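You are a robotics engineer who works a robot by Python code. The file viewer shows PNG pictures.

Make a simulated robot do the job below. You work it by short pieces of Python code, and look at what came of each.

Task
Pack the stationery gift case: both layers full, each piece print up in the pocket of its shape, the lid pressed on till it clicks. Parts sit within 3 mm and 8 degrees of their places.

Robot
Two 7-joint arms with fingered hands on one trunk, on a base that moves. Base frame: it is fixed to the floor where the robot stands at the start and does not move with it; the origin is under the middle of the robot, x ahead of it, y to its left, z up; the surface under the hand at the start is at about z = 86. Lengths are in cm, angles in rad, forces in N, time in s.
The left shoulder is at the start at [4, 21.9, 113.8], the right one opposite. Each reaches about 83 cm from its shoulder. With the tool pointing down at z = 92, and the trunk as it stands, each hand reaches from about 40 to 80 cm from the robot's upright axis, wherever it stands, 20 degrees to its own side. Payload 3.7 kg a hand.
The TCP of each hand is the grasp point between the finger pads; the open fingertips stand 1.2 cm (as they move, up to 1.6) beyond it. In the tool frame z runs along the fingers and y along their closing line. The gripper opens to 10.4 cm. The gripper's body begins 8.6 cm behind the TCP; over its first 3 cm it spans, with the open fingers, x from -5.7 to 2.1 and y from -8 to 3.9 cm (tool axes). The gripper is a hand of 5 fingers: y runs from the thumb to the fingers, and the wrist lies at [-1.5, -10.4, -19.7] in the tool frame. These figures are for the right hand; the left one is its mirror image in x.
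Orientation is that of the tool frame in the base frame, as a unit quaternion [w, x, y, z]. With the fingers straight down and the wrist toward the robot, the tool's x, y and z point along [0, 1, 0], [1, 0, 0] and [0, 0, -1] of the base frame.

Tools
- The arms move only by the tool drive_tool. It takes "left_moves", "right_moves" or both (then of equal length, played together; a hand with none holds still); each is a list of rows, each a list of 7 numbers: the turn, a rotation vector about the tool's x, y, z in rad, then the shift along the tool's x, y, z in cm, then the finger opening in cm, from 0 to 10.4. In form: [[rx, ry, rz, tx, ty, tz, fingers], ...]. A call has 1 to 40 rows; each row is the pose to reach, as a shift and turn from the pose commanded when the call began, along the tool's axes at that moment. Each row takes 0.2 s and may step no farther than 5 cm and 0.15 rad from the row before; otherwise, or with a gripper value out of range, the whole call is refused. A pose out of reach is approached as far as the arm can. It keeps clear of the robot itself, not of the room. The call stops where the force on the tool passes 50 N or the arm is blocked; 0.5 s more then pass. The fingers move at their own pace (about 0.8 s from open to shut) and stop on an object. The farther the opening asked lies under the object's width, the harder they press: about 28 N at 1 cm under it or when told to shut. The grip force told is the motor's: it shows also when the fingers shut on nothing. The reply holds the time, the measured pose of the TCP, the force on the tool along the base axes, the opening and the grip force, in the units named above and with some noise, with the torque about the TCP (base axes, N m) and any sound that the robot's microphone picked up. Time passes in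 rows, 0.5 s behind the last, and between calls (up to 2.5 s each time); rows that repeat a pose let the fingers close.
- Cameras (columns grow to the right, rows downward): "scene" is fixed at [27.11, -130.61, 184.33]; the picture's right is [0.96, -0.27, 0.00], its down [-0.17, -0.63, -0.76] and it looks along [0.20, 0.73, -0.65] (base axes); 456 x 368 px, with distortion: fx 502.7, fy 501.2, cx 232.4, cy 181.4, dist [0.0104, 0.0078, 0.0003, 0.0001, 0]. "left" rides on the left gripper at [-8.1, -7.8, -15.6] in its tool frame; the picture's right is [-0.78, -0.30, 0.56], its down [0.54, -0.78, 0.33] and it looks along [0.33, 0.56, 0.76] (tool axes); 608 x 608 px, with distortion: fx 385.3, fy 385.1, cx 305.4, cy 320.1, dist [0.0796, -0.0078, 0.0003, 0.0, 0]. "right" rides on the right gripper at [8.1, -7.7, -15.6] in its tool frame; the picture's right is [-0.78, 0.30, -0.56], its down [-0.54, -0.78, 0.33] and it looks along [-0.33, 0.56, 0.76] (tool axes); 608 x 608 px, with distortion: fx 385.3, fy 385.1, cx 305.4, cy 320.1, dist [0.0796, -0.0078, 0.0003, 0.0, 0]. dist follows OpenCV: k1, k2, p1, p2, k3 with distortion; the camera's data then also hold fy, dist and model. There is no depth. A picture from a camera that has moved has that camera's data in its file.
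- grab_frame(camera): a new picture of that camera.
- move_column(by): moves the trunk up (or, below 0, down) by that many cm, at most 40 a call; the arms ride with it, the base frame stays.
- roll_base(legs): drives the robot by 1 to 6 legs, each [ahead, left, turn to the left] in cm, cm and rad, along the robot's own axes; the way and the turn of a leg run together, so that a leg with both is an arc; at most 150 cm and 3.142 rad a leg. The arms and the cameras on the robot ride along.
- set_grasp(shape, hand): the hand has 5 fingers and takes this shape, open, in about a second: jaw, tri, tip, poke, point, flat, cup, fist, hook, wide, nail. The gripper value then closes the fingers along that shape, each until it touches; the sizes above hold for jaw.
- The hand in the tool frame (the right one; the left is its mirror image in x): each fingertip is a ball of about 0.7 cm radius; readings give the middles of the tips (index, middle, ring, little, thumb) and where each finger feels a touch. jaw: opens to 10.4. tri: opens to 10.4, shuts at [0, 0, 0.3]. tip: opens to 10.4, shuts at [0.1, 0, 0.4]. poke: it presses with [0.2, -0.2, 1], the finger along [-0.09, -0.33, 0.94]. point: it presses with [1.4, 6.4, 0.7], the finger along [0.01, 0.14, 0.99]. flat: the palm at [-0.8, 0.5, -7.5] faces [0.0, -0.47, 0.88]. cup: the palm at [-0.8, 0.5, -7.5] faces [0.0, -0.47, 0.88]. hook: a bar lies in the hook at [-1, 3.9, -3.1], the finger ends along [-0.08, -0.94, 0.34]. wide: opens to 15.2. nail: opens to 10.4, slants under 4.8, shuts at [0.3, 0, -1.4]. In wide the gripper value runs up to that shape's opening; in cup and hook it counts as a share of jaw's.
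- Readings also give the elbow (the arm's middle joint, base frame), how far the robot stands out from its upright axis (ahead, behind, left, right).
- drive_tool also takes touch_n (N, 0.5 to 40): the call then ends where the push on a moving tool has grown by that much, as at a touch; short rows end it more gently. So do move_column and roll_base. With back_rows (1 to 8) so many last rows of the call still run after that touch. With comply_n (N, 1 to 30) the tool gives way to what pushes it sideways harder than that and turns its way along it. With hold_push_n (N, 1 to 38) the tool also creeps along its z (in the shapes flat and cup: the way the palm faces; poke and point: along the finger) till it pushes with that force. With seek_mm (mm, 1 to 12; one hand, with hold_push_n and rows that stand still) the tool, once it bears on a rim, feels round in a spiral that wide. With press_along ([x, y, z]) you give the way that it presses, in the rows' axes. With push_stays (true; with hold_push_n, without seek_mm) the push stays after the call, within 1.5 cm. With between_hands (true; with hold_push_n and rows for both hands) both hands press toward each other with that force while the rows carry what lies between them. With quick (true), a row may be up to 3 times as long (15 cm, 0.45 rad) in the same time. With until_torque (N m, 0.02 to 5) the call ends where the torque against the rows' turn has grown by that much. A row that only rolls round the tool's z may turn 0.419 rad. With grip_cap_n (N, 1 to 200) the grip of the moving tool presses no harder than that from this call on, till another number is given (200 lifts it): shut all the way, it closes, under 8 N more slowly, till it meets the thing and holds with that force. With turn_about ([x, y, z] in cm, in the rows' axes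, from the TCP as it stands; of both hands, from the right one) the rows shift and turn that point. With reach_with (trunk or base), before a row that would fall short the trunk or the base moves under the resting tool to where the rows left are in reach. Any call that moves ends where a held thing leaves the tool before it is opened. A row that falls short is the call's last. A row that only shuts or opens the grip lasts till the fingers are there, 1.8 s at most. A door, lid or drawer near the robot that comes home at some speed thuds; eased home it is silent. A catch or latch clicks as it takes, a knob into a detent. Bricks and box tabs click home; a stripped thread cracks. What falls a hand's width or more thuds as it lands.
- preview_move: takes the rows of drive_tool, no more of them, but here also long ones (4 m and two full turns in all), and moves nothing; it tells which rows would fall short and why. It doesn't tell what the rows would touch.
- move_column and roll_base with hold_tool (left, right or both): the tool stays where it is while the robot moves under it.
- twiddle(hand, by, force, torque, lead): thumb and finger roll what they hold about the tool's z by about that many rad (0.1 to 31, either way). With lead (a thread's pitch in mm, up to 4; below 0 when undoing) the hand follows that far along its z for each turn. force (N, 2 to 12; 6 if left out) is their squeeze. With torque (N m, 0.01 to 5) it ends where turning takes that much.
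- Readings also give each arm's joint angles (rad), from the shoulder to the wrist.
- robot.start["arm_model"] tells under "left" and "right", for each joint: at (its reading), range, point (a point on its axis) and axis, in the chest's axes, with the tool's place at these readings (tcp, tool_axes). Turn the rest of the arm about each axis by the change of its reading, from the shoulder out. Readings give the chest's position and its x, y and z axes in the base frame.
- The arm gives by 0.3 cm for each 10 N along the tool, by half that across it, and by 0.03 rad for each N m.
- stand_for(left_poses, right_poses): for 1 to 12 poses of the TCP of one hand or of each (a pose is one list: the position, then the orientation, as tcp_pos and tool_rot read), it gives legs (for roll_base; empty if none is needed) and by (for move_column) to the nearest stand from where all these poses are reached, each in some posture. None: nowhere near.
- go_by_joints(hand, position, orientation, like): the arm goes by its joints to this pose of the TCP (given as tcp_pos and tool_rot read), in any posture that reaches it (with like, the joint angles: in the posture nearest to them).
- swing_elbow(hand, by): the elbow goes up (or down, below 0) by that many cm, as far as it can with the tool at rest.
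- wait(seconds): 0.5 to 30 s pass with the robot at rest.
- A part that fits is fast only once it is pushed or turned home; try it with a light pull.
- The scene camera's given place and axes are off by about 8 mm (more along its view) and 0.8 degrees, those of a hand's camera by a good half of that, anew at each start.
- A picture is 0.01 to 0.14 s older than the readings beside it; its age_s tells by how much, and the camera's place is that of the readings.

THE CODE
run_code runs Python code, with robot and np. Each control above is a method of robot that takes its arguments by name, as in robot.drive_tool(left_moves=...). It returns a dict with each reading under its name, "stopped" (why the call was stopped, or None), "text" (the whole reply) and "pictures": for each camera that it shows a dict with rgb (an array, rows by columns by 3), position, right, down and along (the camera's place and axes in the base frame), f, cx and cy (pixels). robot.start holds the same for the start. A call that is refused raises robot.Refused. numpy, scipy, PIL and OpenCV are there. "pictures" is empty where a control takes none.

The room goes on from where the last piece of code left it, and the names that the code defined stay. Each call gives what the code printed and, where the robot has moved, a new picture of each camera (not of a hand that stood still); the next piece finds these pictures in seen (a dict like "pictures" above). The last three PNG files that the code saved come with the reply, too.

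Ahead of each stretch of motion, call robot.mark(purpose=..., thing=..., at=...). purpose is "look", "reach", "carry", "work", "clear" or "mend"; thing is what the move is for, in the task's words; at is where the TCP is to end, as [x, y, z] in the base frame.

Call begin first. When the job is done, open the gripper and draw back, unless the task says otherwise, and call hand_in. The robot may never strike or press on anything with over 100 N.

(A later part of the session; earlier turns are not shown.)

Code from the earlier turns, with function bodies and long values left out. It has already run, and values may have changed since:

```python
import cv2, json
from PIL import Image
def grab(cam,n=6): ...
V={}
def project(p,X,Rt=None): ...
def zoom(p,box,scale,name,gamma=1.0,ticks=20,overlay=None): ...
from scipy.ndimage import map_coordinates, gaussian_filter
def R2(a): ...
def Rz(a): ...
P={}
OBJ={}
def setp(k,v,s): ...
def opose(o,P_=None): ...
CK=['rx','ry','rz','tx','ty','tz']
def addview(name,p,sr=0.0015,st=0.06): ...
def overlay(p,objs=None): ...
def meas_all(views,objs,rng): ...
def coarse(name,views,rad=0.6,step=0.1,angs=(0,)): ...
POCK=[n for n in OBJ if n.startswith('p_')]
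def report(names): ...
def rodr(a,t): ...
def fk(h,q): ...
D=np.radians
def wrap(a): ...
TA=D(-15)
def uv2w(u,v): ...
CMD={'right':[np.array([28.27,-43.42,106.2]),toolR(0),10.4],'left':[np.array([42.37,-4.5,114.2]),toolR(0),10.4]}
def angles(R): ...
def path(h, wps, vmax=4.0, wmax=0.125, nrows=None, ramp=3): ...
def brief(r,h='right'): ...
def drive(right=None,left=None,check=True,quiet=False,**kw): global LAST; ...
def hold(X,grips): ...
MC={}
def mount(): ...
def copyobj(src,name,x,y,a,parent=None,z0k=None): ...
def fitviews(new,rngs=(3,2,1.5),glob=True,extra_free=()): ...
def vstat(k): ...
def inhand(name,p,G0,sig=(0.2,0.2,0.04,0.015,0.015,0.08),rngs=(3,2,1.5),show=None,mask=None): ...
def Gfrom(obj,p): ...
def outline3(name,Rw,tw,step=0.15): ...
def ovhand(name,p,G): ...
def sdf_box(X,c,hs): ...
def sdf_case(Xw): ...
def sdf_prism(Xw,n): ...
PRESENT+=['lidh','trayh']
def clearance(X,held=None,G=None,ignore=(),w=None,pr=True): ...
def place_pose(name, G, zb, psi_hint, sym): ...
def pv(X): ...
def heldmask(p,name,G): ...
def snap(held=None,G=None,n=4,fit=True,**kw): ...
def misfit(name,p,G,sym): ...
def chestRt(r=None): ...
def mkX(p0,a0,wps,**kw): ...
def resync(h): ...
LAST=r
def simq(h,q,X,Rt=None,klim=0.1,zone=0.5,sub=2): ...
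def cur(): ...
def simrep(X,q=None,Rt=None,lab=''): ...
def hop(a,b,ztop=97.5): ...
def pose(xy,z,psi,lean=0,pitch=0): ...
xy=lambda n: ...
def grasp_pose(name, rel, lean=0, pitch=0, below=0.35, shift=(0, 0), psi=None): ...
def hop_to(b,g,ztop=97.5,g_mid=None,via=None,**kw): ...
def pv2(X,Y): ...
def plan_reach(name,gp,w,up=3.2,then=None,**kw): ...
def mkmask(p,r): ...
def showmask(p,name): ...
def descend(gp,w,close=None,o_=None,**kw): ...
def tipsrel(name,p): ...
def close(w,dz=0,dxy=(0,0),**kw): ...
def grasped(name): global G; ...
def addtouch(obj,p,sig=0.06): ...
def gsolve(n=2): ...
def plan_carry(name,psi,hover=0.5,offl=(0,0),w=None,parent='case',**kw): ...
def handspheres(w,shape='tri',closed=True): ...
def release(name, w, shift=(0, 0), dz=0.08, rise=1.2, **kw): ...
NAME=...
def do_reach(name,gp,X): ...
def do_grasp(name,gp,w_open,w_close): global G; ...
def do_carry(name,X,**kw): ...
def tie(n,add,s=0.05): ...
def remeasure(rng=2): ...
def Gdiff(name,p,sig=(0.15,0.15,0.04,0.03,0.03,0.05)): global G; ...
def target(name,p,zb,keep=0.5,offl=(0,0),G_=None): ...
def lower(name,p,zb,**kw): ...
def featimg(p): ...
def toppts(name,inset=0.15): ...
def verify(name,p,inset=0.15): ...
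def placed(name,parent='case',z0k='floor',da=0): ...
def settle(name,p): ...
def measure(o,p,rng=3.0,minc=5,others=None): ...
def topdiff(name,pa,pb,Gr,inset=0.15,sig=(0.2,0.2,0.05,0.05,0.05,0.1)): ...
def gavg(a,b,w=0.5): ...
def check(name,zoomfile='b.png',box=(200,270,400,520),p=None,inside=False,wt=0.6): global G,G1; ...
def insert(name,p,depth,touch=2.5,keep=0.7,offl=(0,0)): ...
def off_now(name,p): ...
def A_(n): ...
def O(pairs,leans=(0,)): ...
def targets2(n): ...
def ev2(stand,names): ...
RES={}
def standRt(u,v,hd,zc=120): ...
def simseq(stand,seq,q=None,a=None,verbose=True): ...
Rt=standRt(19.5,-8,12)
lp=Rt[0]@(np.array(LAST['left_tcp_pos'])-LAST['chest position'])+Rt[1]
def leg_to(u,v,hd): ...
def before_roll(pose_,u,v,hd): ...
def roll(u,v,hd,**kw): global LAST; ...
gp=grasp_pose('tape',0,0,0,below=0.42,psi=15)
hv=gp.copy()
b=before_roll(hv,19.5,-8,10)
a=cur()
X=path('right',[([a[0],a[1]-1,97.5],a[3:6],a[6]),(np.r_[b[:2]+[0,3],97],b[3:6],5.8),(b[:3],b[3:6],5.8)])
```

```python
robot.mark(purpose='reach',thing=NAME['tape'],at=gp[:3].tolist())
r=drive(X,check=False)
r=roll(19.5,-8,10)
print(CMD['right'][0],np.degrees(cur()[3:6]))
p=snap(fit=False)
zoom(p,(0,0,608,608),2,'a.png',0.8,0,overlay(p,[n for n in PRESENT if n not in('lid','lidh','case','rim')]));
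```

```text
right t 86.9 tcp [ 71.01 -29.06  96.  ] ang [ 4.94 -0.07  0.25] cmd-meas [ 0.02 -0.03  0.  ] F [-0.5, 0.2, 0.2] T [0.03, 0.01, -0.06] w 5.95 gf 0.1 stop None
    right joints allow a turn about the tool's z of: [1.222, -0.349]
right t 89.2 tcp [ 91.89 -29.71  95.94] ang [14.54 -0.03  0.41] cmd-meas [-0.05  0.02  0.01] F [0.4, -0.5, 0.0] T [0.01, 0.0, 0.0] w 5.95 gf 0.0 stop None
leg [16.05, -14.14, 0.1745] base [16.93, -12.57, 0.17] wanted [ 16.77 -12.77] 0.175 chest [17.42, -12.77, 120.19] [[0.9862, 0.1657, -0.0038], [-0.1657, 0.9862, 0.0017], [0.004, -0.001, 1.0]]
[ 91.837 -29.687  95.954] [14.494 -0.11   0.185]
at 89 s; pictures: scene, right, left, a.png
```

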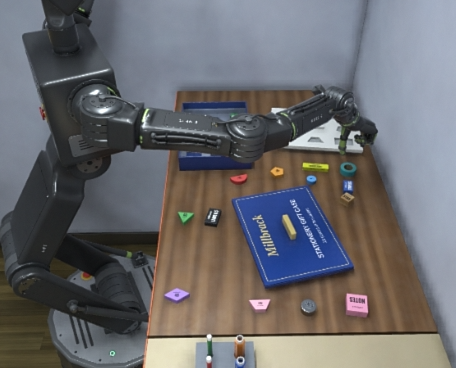

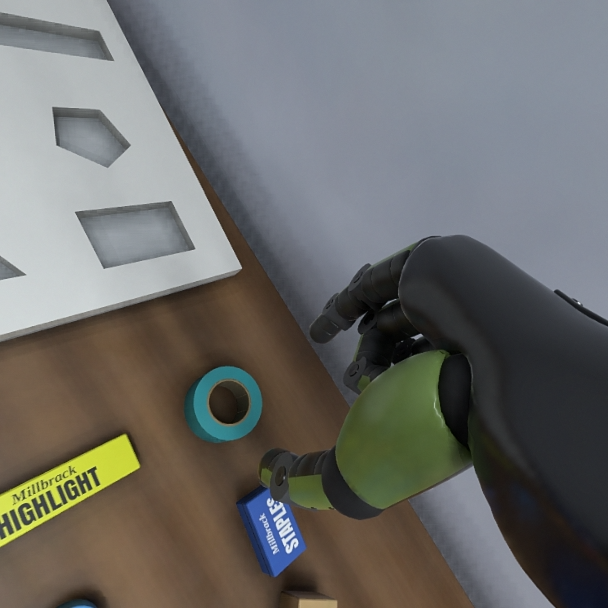

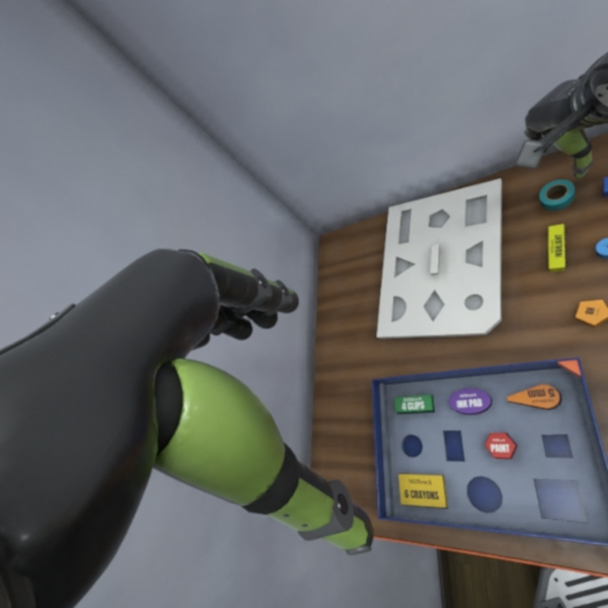

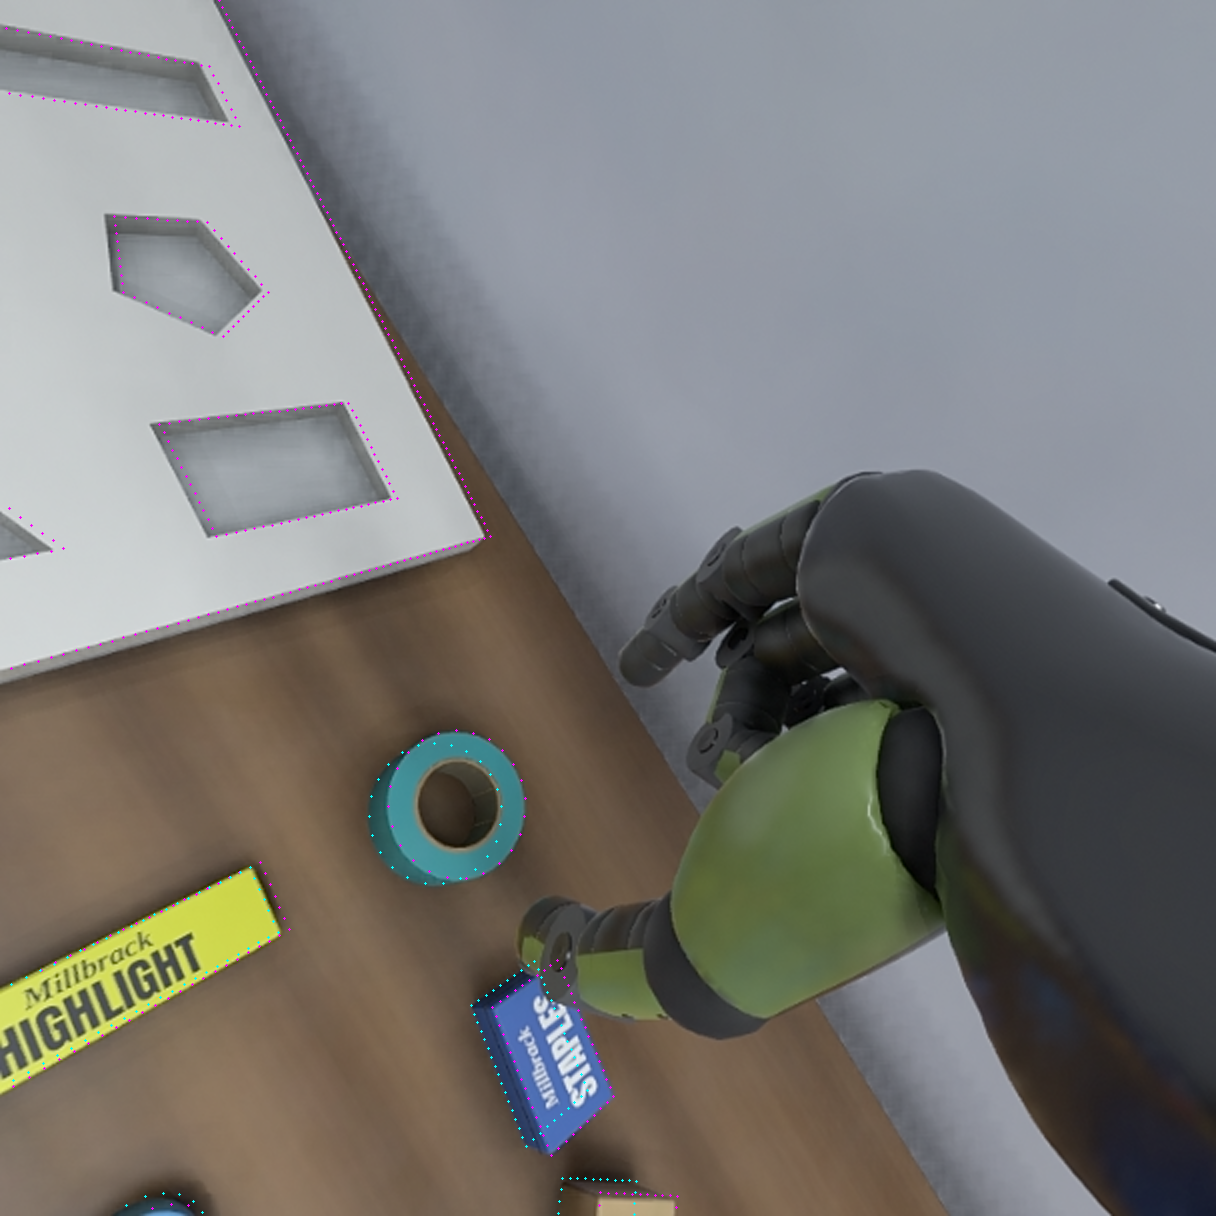

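```python
def vkeys(p):
    k=[p['cam']+'.'+c for c in CK]+[p['name']+'.v'+c for c in CK]
    return k+[s+c for s in p.get('sess',[]) for c in('.x','.y','.a','.z')] if p['cam']!='none' else k
def vRt(p,P_=None):
    P_=P_ or P; R,t=p['nom']; ks=vkeys(p); e=np.array([P_[k] for k in ks[:12]]); e=e[:6]+e[6:]
    R,t=R@rodr3(e[:3]),t+R@e[3:]
    if len(ks)>12:
        s=np.array([P_[k] for k in ks[12:]]).reshape(-1,4).sum(0); c=np.array([55,-15,0.]); Q=rodr([0,0,1],s[2]); R=Q@R; t=c+Q@(t-c)+[s[0],s[1],s[3]]
    return R,t
def rodr3(v):
    a=np.sqrt(v@v); return np.eye(3) if a<1e-12 else rodr(v/a,a)
NS=[0]
def newsession(keep=()):
    s='s%d'%NS[0]; NS[0]+=1
    setp(s+'.x',0,0.25); setp(s+'.y',0,0.25); setp(s+'.a',0,0.003); setp(s+'.z',0,0.03)
    for k,p_ in V.items():
        if 'nom' in p_ and k not in keep and p_['cam']!='scene': p_['sess']=p_.get('sess',[])+[s]
    return s
s=newsession(keep=(p['name'],))
l2=grab('left',8); addview('l2',l2); l2['mask']=V['left0']['mask']; l2['objs']=[n for n in PRESENT if n!='rim']; l2['wt']=0.1
for n in('high','staples','stamp','tape','blue'): print(n,coarse(n,[p['name']],0.3,0.05)[1])
for rng in(5,4,3,2,1.5):
    for k in(p['name'],'l2'): MC[k]=meas_all([k],[n for n in V[k]['objs'] if not OBJ[n].get('skip')],rng)
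    gsolve(1)
vstat(p['name']); vstat('l2'); print([round(P[s+c],4) for c in('.x','.y','.a','.z')]); report(['tape','high','staples','stamp','blue','tray','case']+POCK[10:])
zoom(p,(0,0,400,608),2.5,'a.png',0.8,0,overlay(p,[n for n in PRESENT if n not in('lid','lidh','case','rim')]))
zoom(l2,(360,160,608,560),3.5,'b.png',0.8,0,overlay(l2,[n for n in PRESENT if n not in('lid','lidh','rim')]));
```

```text
high [-0.15  0.05  0.  ]
staples [-0. -0.  0.]
stamp [-0.1   0.05  0.  ]
tape [-0.1 -0.   0. ]
blue [-0.15  0.1   0.  ]
r32 n 814 med|r| 0.10 corr [ 0.001  0.    -0.001  0.005 -0.12   0.124]
l2 n 581 med|r| 0.23 corr [ 0.    -0.001 -0.001  0.001 -0.017  0.035]
[np.float64(0.0224), np.float64(0.0048), np.float64(0.0041), np.float64(0.0186)]
tape       x 92.22 y -28.84 a 0.0 h 1.76 dims [4.6]
high       x 83.33 y -25.05 a -22.5 h 1.31 dims [7.64 1.97]
staples    x 88.78 y -36.08 a -114.6 h 1.49 dims [4.33 2.54]
stamp      x 86.07 y -41.00 a 28.2 h 2.14 dims [2.78 2.81]
blue       x 79.94 y -30.27 a 0.0 h 1.28 dims [2.75]
tray       x 89.99 y -8.24 a -21.3 h 2.52 dims [29.04 20.99  2.32]
case       x 57.72 y -2.92 a -13.5 h 5.27 dims [21.8 29.8]
p_half     x -8.96 y 6.40 a -90.0 h 2.52 dims [5.38 2.77]
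p_tri      x -0.02 y 6.60 a -90.0 h 2.52 dims [4.81 4.17]
p_high     x 8.93 y 6.60 a 0.0 h 2.52 dims [7.84 2.19]
p_rhomb    x -8.95 y 0.00 a -0.0 h 2.52 dims [6.38 3.81]
p_pent     x 8.94 y 0.01 a -90.0 h 2.52 dims [2.22]
p_blue     x -8.93 y -6.59 a -0.0 h 2.52 dims [2.95]
p_trap     x 0.00 y -6.49 a 90.0 h 2.52 dims [5.27 2.49 2.78]
p_leads    x 8.92 y -6.59 a -0.0 h 2.52 dims [5.79 3.59]
at 89 s; pictures: a.png, b.png
```

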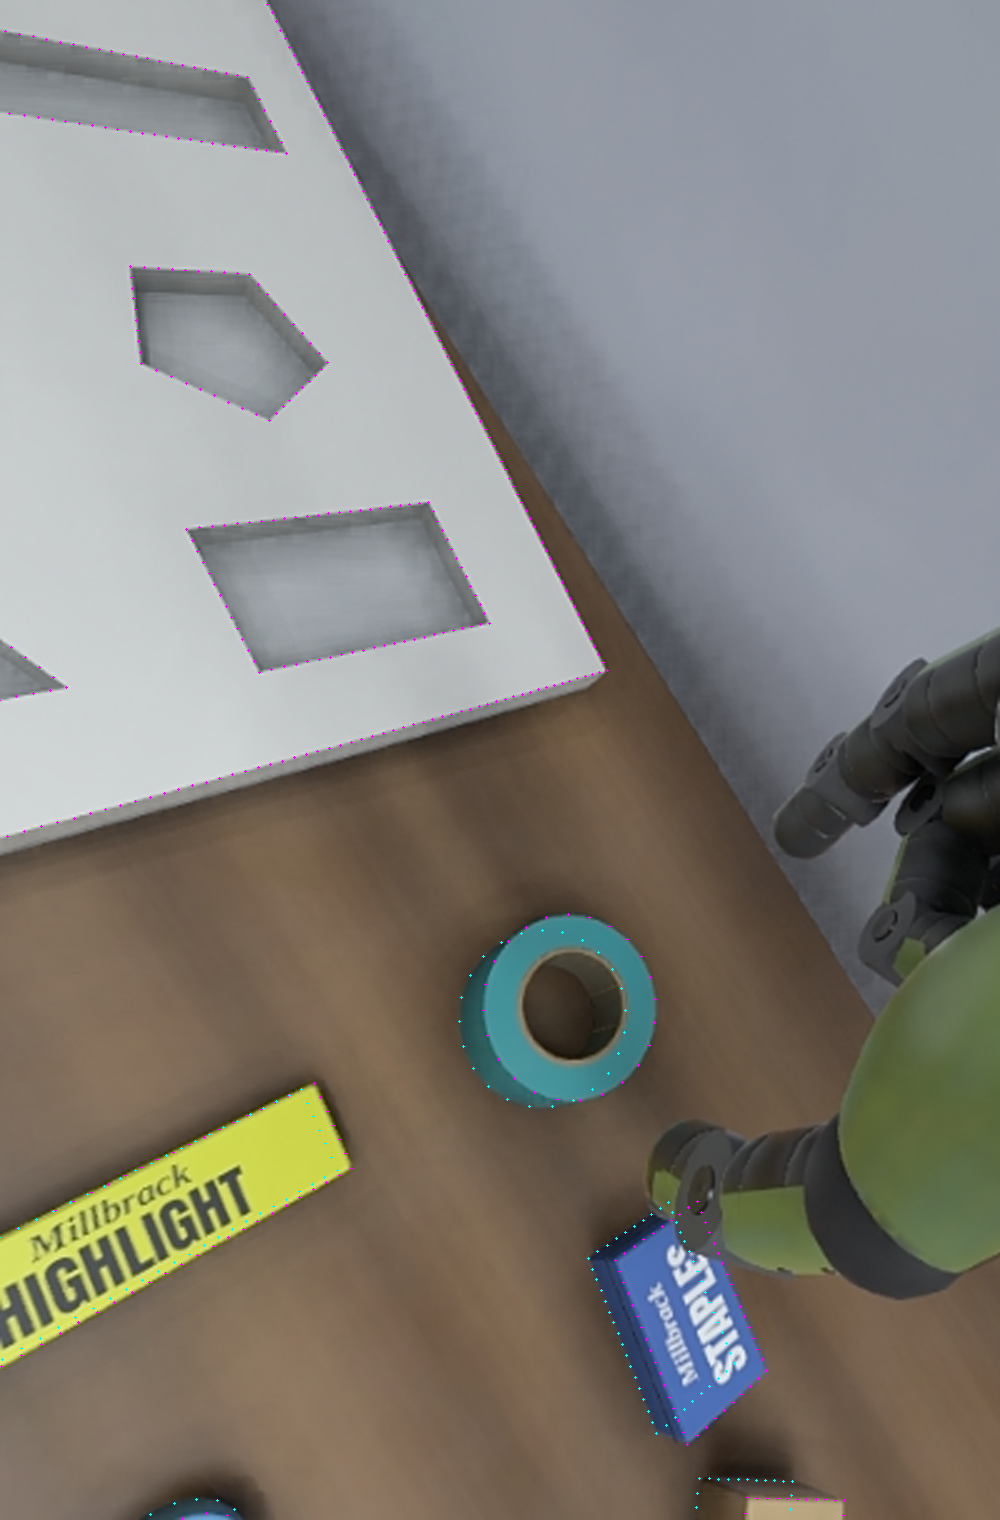

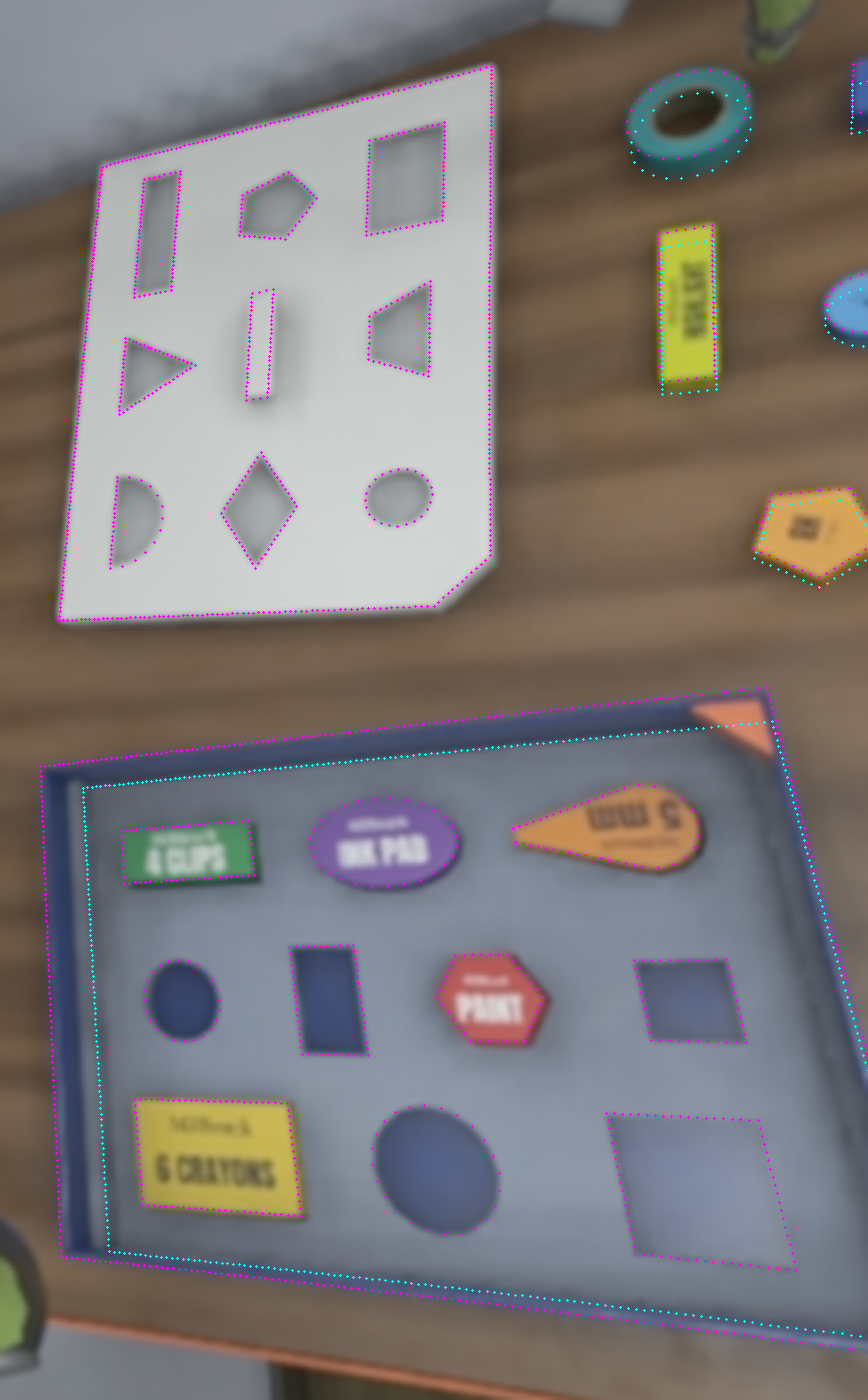

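```python
def descend(gp,w,close=None,o_=None,**kw):
    a=cur(); T=gp[:3]+(0 if o_ is None else o_); far=a[2]-T[2]>5
    X=path('right',[(np.r_[T[:2],T[2]+(a[2]-T[2])*(0.55 if far else 0.42)],gp[3:6],w),(T,gp[3:6],w)],vmax=2.2 if far else 1.4,ramp=3 if far else 2)
    X=hold(X,[w] if close is None else [w,close,close])
    return drive(X,check=False,**kw)
def hop_to(b,g,ztop=97.5,g_mid=None,via=None,**kw):
    a=cur(); gm=g if g_mid is None else g_mid
    w=[([a[0],a[1],max(ztop,a[2])],a[3:6],a[6] if g_mid is None else g_mid)] if a[2]<ztop-1 else []
    if via is not None: w+=[(np.r_[via,ztop],(a[3:6]+b[3:6])/2,g)]
    return path('right',w+[([b[0],b[1],ztop],b[3:6],g),(b[:3],b[3:6],g)],**kw)
def place_pose(name,G,zb,psi_hint,sym):
    c,a=opose(OBJ['p_'+name]); best=None
    if sym>=20:
        an0=angles(Rz(a)@G[0].T); ks=[wrap(psi_hint-an0[0])]
    else: ks=[2*np.pi*k/sym for k in range(sym)]
    for k in ks:
        Rp=Rz(a+k); Rt=Rp@G[0].T; an=angles(Rt); an[0]=psi_hint+wrap(an[0]-psi_hint)
        if best is None or abs(an[0]-psi_hint)<abs(best[1][0]-psi_hint): best=(np.r_[c,zb]-Rt@G[1],an)
    return best
gp=grasp_pose('tape',0,0,0,below=0.42,psi=15); clearance(np.array([cur(),np.r_[gp,5.8]]))
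pg=do_grasp('tape',gp,5.7,3.4)
X=plan_carry('tape',95,hover=0.5,w=4.4)
```

```text
clear [('tape', (0.53, 1.0, [0.0, -3.6, 0.3]))]
right t 92.2 tcp [ 92.2  -28.79  87.84] ang [14.95 -0.05  0.25] cmd-meas [ 0.07 -0.04 -0.06] F [-0.3, 0.7, -1.0] T [-0.01, -0.01, -0.04] w 3.93 gf 10.0 stop None
    right_mean force: [0.14, 0.19, -0.05]
    right_touch: [[-0.07, 2.2, 0.42], -, -, -, [-0.06, -2.3, 0.3]]
    right joints allow a turn about the tool's z of: [0.873, -0.175]
r33 n 651 med|r| 0.11 corr [ 0.002 -0.001 -0.002  0.039 -0.053 -0.076]
tape       x 92.24 y -28.90 a -0.0 h 1.76 dims [4.59]
tape_g     x 92.27 y -28.95 a -0.0 h 1.76 dims [4.59]
G [-0.2    0.005  1.761] tips [[2.53, 0.98, -0.39], [-0.13, -0.78, 5.33], [-2.76, -0.57, -0.31]]
touch res [-0.08  0.01]
target [51.172 -1.43  89.447] [95.     0.002  0.283] 17
clear [('case', (1.49, 17.0, [0.3, 4.1, -2.4]))]
seated: clear [('case', (1.28, 0.0, [0.4, 4.3, -3.4])), ('crayons@', (1.56, 1.0, [0.1, 3.5, -0.7]))]
carry end q [ 1.26  0.46 -1.59  1.94  1.25 -0.89  0.  ] elbow [ 54. -41. 111.] lowest [ 54. -41. 111.] margin 0.54 j4 row 13 q2max 0.76 err 0.00
preview every row is in reach
at 92 s; pictures: scene, right, a.png
```

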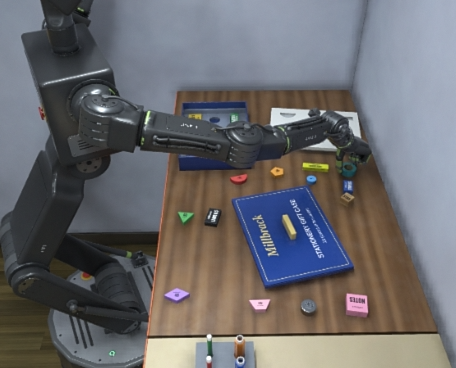

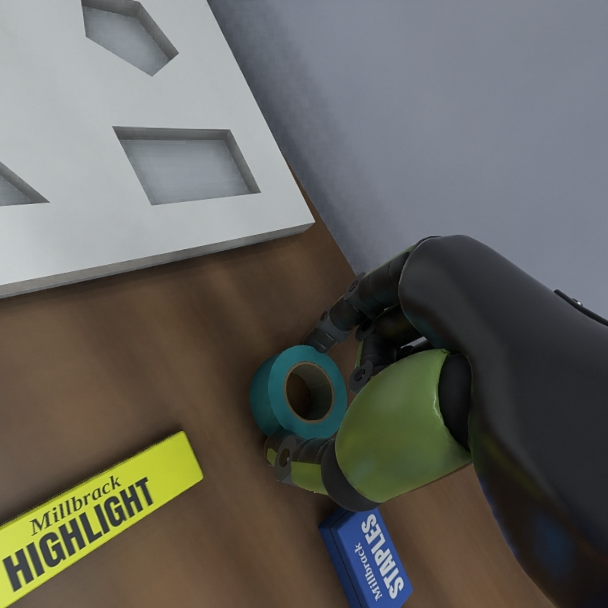

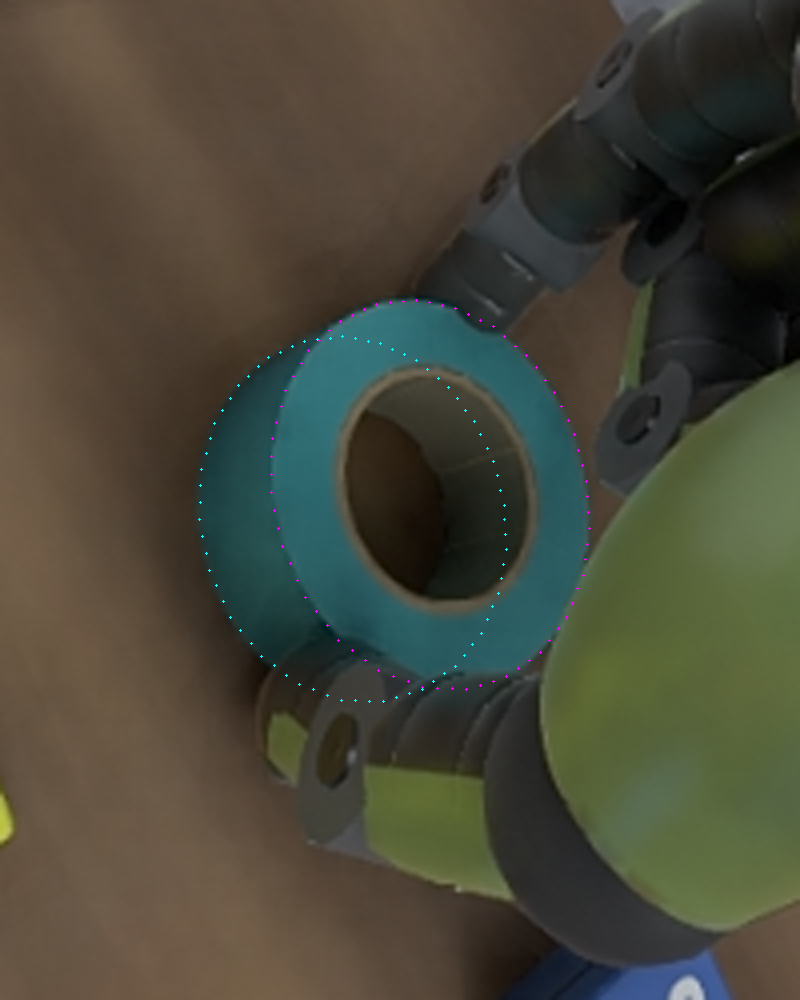

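```python
p=do_carry('tape',X)
```

```text
right t 96.7 tcp [51.08 -1.36 89.49] ang [95.04  0.03  0.57] cmd-meas [ 0.09 -0.07 -0.04] F [-0.2, -0.7, 0.0] T [0.01, 0.01, 0.01] w 3.98 gf 9.8 stop None
    right_touch: [[-0.06, 2.17, 0.43], -, -, -, [-0.1, -2.22, 0.25]]
    right joints allow a turn about the tool's z of: [2.618, -3.142]
[1.271, 0.447, -1.599, 1.941, 1.25, -0.887, 0.017] [54.17, -40.93, 111.4]
r34 n 435 med|r| 0.10 corr [ 0.    -0.002 -0.002  0.054  0.037 -0.009]
topdiff [-0.013 -0.034  0.015] [0.58 1.04 0.05] rms 0.61
inhand tape d [-0.015  0.017  0.004] [0.33 0.61 0.1 ] n 89 med 0.16
inhand tape d [-0.001 -0.028  0.021] [ 0.75  0.86 -0.03] n 86 med 0.20
   pick  case axes [-0.09  -0.006] z 0.57 yaw 0.03 tilt [-0.02  0.41]
   print case axes [-0.055 -0.017] z 0.59 yaw -0.02 tilt [0.73 1.33]
   edge  case axes [-0.046  0.01 ] z 0.59 yaw -0.01 tilt [0.43 0.59]
   cmd-cam [ 0.086 -0.022 -0.068] [-0.12 -0.02 -0.41]
p_tape     x -6.59 y -0.01 a -0.0 h 1.10 dims [4.74]
at 97 s; pictures: scene, right, b.png
```

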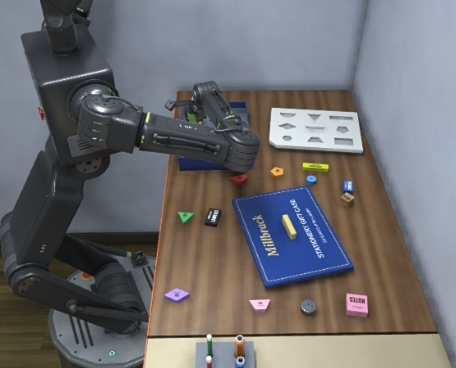

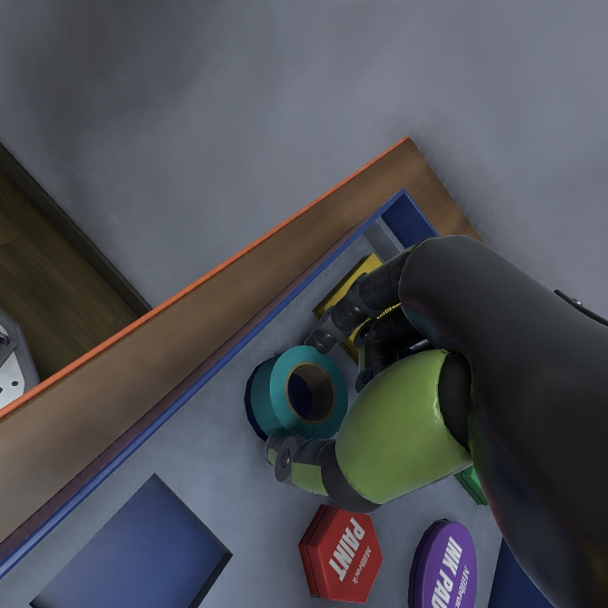

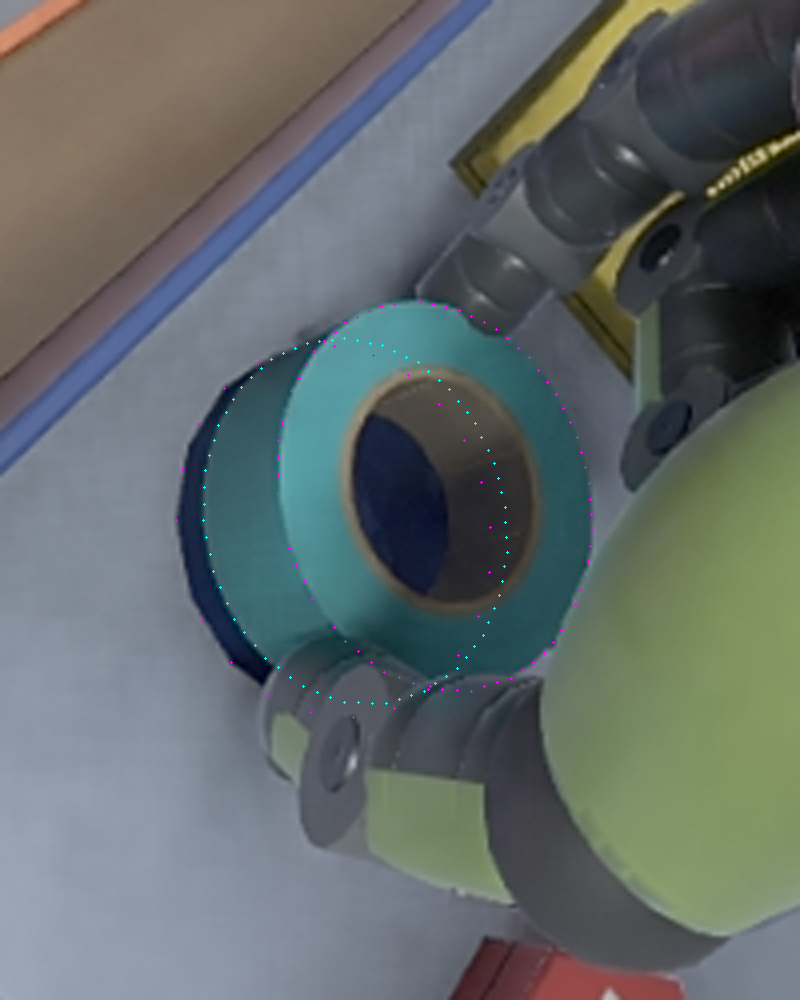

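```python
G1=Gdiff('tape',p)
r=insert('tape',p,0.55,keep=0.5); p=check('tape',inside=True)
```

```text
inhand tape d [-0.015  0.017  0.004] [0.33 0.61 0.1 ] n 89 med 0.16
inhand tape d [-0.001 -0.028  0.021] [ 0.75  0.86 -0.03] n 86 med 0.20
shift [-0.013 -0.027] [-0.03 -0.47 -0.24] down 1.11
right t 98.5 tcp [51.08 -1.43 88.89] ang [94.93 -0.56  0.25] cmd-meas [ 0.05 -0.07 -0.07] F [-0.1, 0.0, 1.1] T [-0.02, 0.0, -0.05] w 4.05 gf 9.6 stop stopped in row 6 (right hand): the force on the tool changed by as much as was asked; the commanded pose now lies on the row's line, as far along as the tool got
    right_touch: [[-0.14, 2.18, 0.43], -, -, -, [-0.06, -2.24, 0.34]]
    right joints allow a turn about the tool's z of: [2.618, -3.142]
    stopped in row 6 (right hand): the force on the tool changed by as much as was asked; the commanded pose now lies on the row's line, as far along as the tool got
r35 n 423 med|r| 0.10 corr [-0.001 -0.001 -0.001  0.005  0.018 -0.062]
topdiff [-0.003 -0.093  0.063] [-1.61  0.38  0.03] rms 0.51
   pick  case axes [ 0.064 -0.038] z -0.06 yaw 0.03 tilt [-0.49  0.06]
   print case axes [ 0.156 -0.035] z 0.01 yaw -0.05 tilt [-2.01  0.72]
   cmd-cam [-0.088 -0.03  -0.053] [-0.14  0.01 -0.34]
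at 98 s; pictures: scene, right, b.png
```

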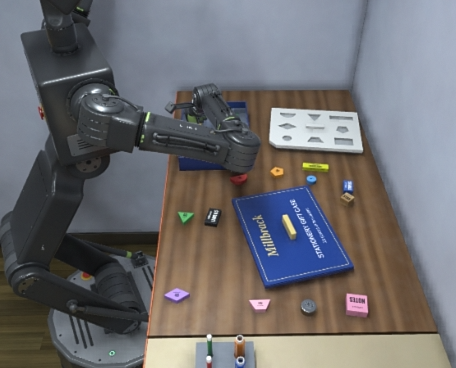

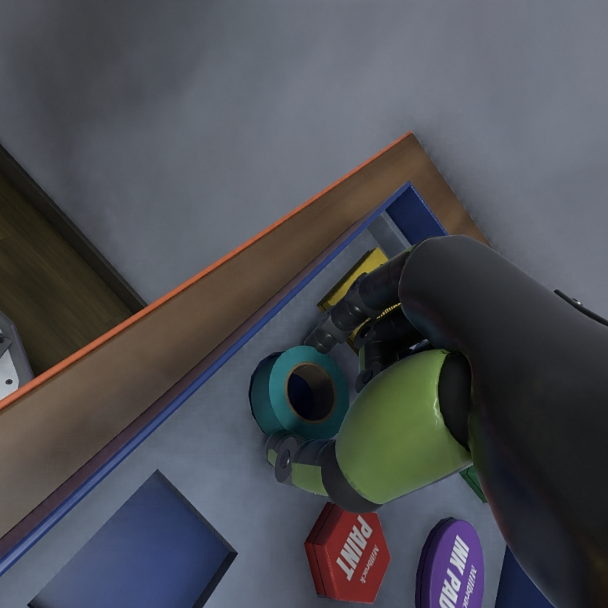

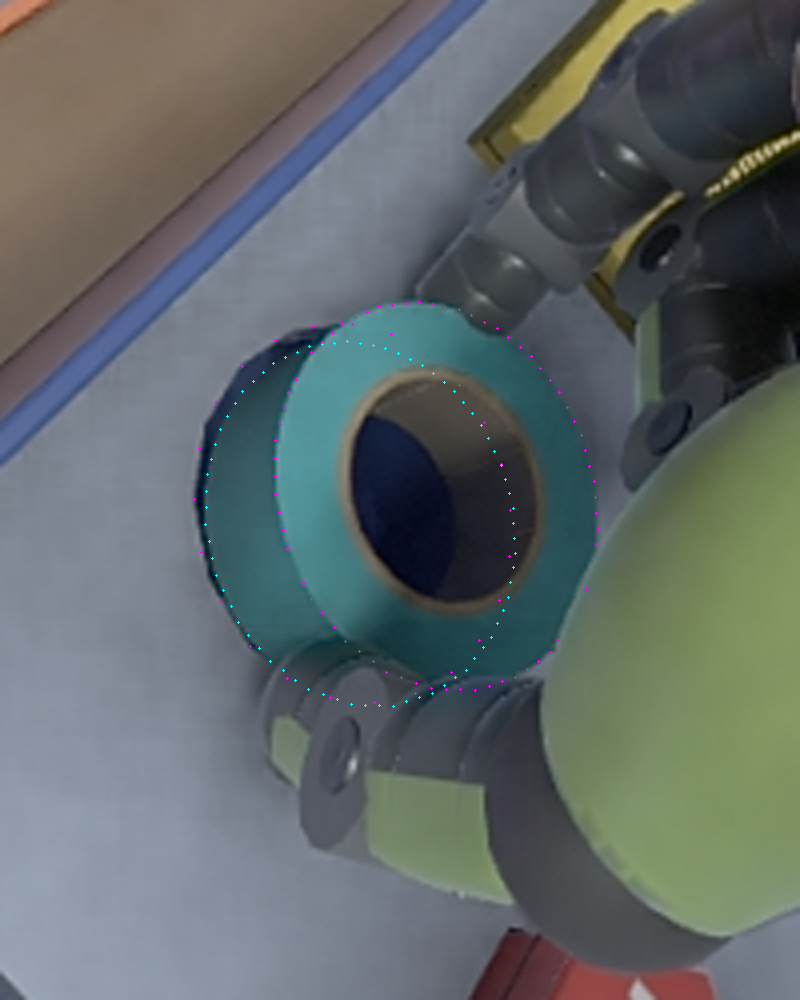

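```python
robot.mark(purpose='mend',thing=NAME['tape'],at=[51.05,-1.4,88.35])
G1=Gdiff('tape',p); e,da,tl=misfit('tape',p,G1,3600); print(R2(-P['case.a'])@e[:2],e[2],tl)
a=cur(); d=R2(P['case.a'])@np.array([-0.14,0.035])
X=np.array([a+[0.3*d[0],0.3*d[1],0.08,0,0,0,0]]+[a+[d[0],d[1],z,0,0,0,0] for z in(0.1,0.02,-0.15,-0.33,-0.5)])
r=drive(X,check=False,touch_n=3); p=check('tape',inside=True)
```

```text
inhand tape d [-0.014  0.017  0.004] [0.34 0.6  0.1 ] n 88 med 0.15
inhand tape d [-0.074  0.008 -0.004] [1.13 2.05 0.24] n 63 med 0.22
[ 0.077 -0.097] -0.06652010625575144 [0.542 1.346]
right t 100.2 tcp [51.04 -1.23 88.74] ang [94.93 -0.56  0.25] cmd-meas [-0.01 -0.17 -0.03] F [-1.3, 0.2, 0.2] T [0.02, -0.02, -0.02] w 4.05 gf 10.4 stop stopped in row 6 (right hand): the force on the tool changed by as much as was asked; the commanded pose now lies on the row's line, as far along as the tool got
    right_touch: [[-0.08, 2.24, 0.41], -, -, -, [-0.18, -2.29, 0.29]]
    right joints allow a turn about the tool's z of: [2.618, -3.142]
    stopped in row 6 (right hand): the force on the tool changed by as much as was asked; the commanded pose now lies on the row's line, as far along as the tool got
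r36 n 395 med|r| 0.10 corr [ 0.    -0.002 -0.001 -0.005  0.147  0.024]
topdiff [ 0.004 -0.083  0.112] [-2.18 -1.1  -0.12] rms 0.52
   pick  case axes [-0.037  0.002] z -0.12 yaw 0.04 tilt [-0.47  0.1 ]
   print case axes [0.045 0.012] z -0.00 yaw -0.05 tilt [-2.8 -0.6]
   cmd-cam [-0.093 -0.025 -0.116] [-0.12 -0.02 -0.38]
at 100 s; pictures: scene, b.png
```

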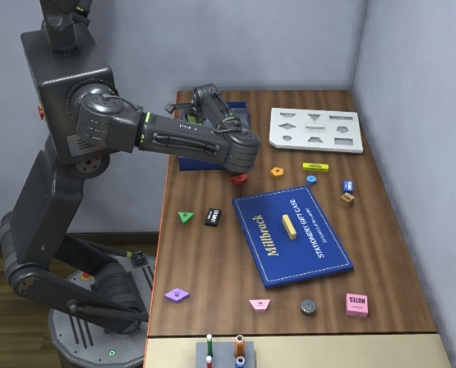

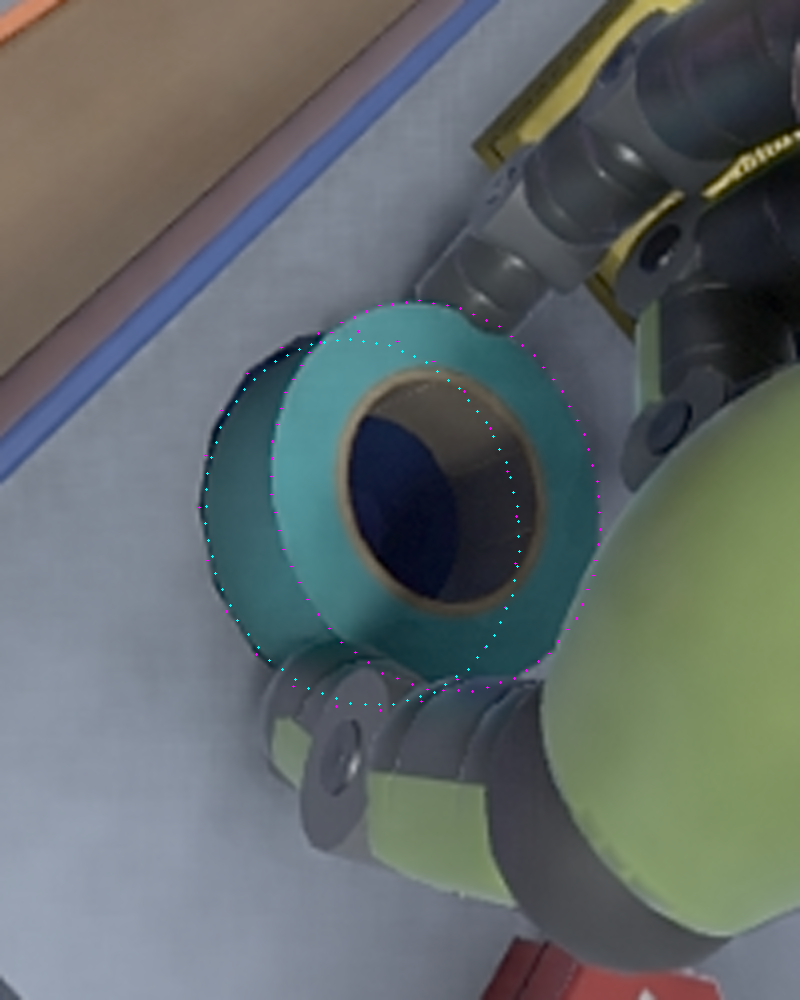

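```python
zr=P['zt']+P['ins.h']; c=opose(OBJ['p_tape'])[0]
def rectl(p,c,z,half=3.2,res=130,g=0.55):
    s=(np.arange(int(2*half*res))+0.5)/res-half; XX,YY=np.meshgrid(-s,-s,indexing='ij'); L=np.stack([XX,YY],-1)@R2(P['case.a']).T+c
    uv=project(p,np.concatenate([L,np.full(L.shape[:2]+(1,),z)],-1),vRt(p)).astype(np.float32)
    im=cv2.remap(p['img'],uv[...,0],uv[...,1],cv2.INTER_CUBIC); return (255*(np.clip(im,0,255)/255)**g).astype(np.uint8)
ims=[]
for k in('r8',p['name']):
    im=rectl(V[k],c,zr,res=110); n=im.shape[0]//2
    for r_,col in((2.3,(255,255,0)),(2.4,(255,0,255))):
        for t in np.linspace(0,2*np.pi,90): cv2.circle(im,(int(n+r_*110*np.cos(t)),int(n+r_*110*np.sin(t))),1,col,-1)
    ims.append(im)
Image.fromarray(np.concatenate(ims,1)).save('a.png')
def radial(p,c,z,angs,r0=1.9,r1=2.8):
    out=[]
    for t in angs:
        rr=np.linspace(r0,r1,200); X=np.c_[c+rr[:,None]*(R2(P['case.a'])@[np.cos(t),np.sin(t)]),np.full(200,z)]; uv=project(p,X,vRt(p))
        col=np.stack([map_coordinates(p['img'][...,k],[uv[:,1],uv[:,0]],order=3) for k in range(3)],-1); g=np.gradient(gaussian_filter(col[:,0],3)); out.append(round(float(rr[g.argmax()]),2))
    return out
A=np.radians(np.arange(0,360,7.5))
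for k in('r8','r12','r5'): print(k,radial(V[k],c,zr,A))
print(np.degrees(A))
print('now',radial(p,c,zr,np.radians(np.arange(150,290,7.5))))
```

```text
r8 [2.39, 2.36, 2.36, 2.4, 2.37, 2.36, 2.4, 2.36, 2.35, 2.39, 2.35, 2.35, 2.39, 2.35, 2.37, 2.41, 2.36, 2.17, 2.36, 1.96, 2.36, 2.41, 2.37, 2.36, 2.4, 2.35, 2.36, 2.39, 2.35, 2.35, 2.39, 2.35, 2.35, 2.38, 2.36, 2.36, 2.4, 2.36, 2.35, 2.37, 2.35, 2.37, 2.39, 2.35, 2.35, 2.39, 2.35, 2.35]
r12 [2.4, 2.35, 2.37, 2.38, 2.36, 2.34, 2.4, 2.35, 2.35, 2.4, 2.35, 2.35, 2.39, 2.36, 2.35, 2.39, 2.37, 2.35, 2.39, 2.35, 2.37, 2.4, 2.35, 2.35, 2.38, 2.35, 2.35, 2.39, 2.34, 2.35, 2.4, 2.35, 2.36, 2.39, 2.35, 2.35, 2.39, 2.36, 2.36, 2.39, 2.37, 2.36, 2.4, 2.34, 2.36, 2.4, 2.36, 2.36]
r5 [2.39, 2.35, 2.35, 2.39, 2.36, 2.37, 2.4, 2.36, 2.35, 2.4, 2.36, 2.36, 2.39, 2.36, 2.37, 2.41, 2.18, 2.35, 2.4, 2.23, 2.37, 2.41, 2.36, 2.36, 2.39, 2.36, 2.36, 2.39, 2.36, 2.35, 2.39, 2.36, 2.35, 2.39, 2.36, 2.36, 2.39, 2.35, 2.35, 2.39, 2.34, 2.35, 2.4, 2.36, 2.35, 2.38, 2.35, 2.35]
[  0.    7.5  15.   22.5  30.   37.5  45.   52.5  60.   67.5  75.   82.5  90.   97.5 105.  112.5 120.  127.5 135.  142.5 150.  157.5 165.  172.5 180.  187.5
 195.  202.5 210.  217.5 225.  232.5 240.  247.5 255.  262.5 270.  277.5 285.  292.5 300.  307.5 315.  322.5 330.  337.5 345.  352.5]
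now [2.38, 2.41, 2.37, 2.37, 2.4, 2.36, 2.35, 2.38, 2.34, 2.35, 2.39, 2.35, 2.36, 2.38, 2.35, 2.36, 2.38, 2.35, 2.78]
at 100 s; pictures: a.png
```

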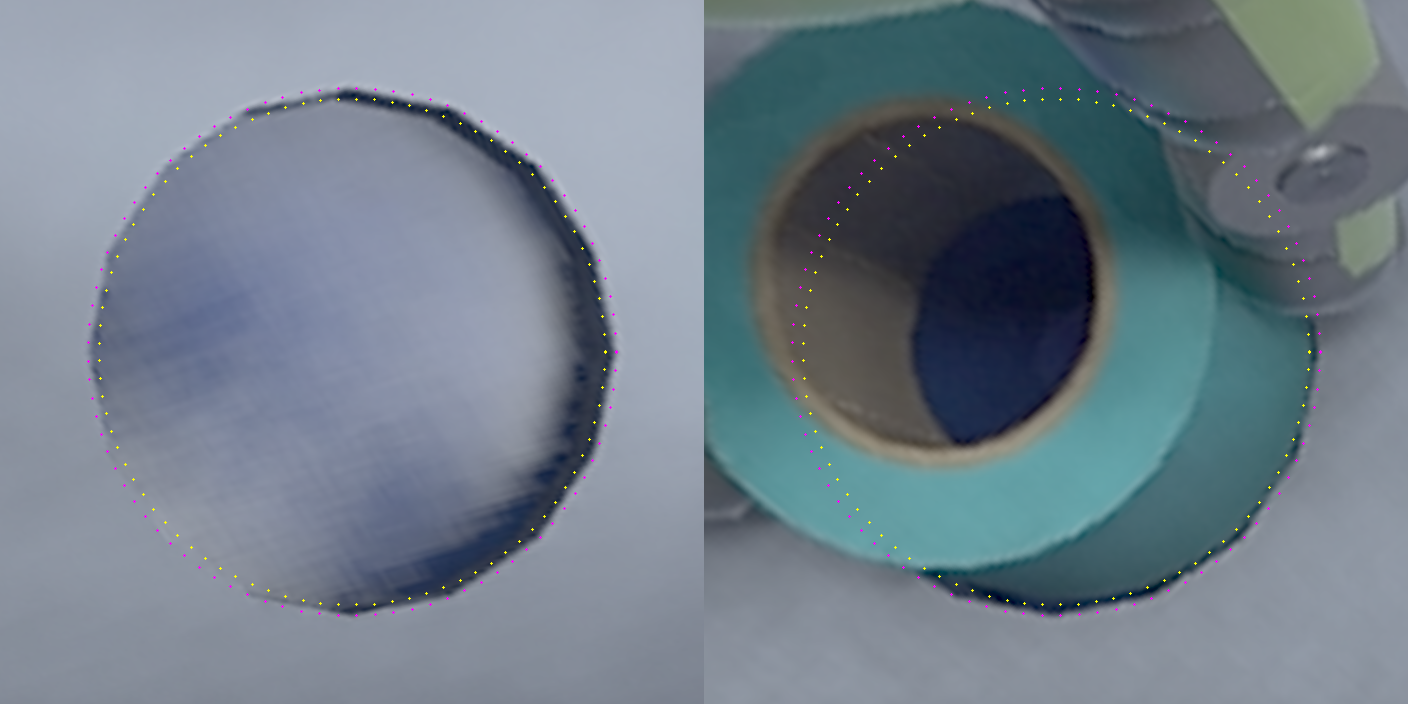

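```python
a=cur(); d=R2(P['case.a'])@np.array([-0.11,0.0])
X=np.array([a+[0.6*d[0],0.6*d[1],0.04,0,0,0,0]]+[a+[d[0],d[1],z,0,0,0,0] for z in(0.04,0.0,-0.12,-0.27,-0.42)])
r=drive(X,check=False,touch_n=3.5); p=check('tape',inside=True)
Image.fromarray(rectl(p,c,zr,res=130)).save('a.png')
```

```text
right t 102.3 tcp [50.82 -1.42 88.49] ang [94.82 -0.56  0.25] cmd-meas [ 0.11  0.02 -0.06] F [-0.7, 0.3, 1.3] T [0.03, 0.0, -0.01] w 4.04 gf 9.9 stop stopped in row 6 (right hand): the force on the tool changed by as much as was asked; the commanded pose now lies on the row's line, as far along as the tool got
    right_touch: [[-0.1, 2.21, 0.46], -, -, -, [-0.16, -2.22, 0.28]]
    right joints allow a turn about the tool's z of: [2.618, -3.142]
    stopped in row 6 (right hand): the force on the tool changed by as much as was asked; the commanded pose now lies on the row's line, as far along as the tool got
r37 n 391 med|r| 0.08 corr [ 0.    -0.002 -0.002  0.015 -0.012  0.01 ]
topdiff [ 0.063 -0.264  0.142] [-8.75 -3.24 -0.68] rms 0.55
   pick  case axes [-0.209 -0.042] z -0.45 yaw 0.02 tilt [-0.51  0.02]
   print case axes [0.049 0.038] z -0.30 yaw 0.03 tilt [-9.65 -1.58]
   cmd-cam [-0.014 -0.024 -0.065] [-0.07  0.02 -0.31]
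at 102 s; pictures: scene, right, b.png, a.png
```

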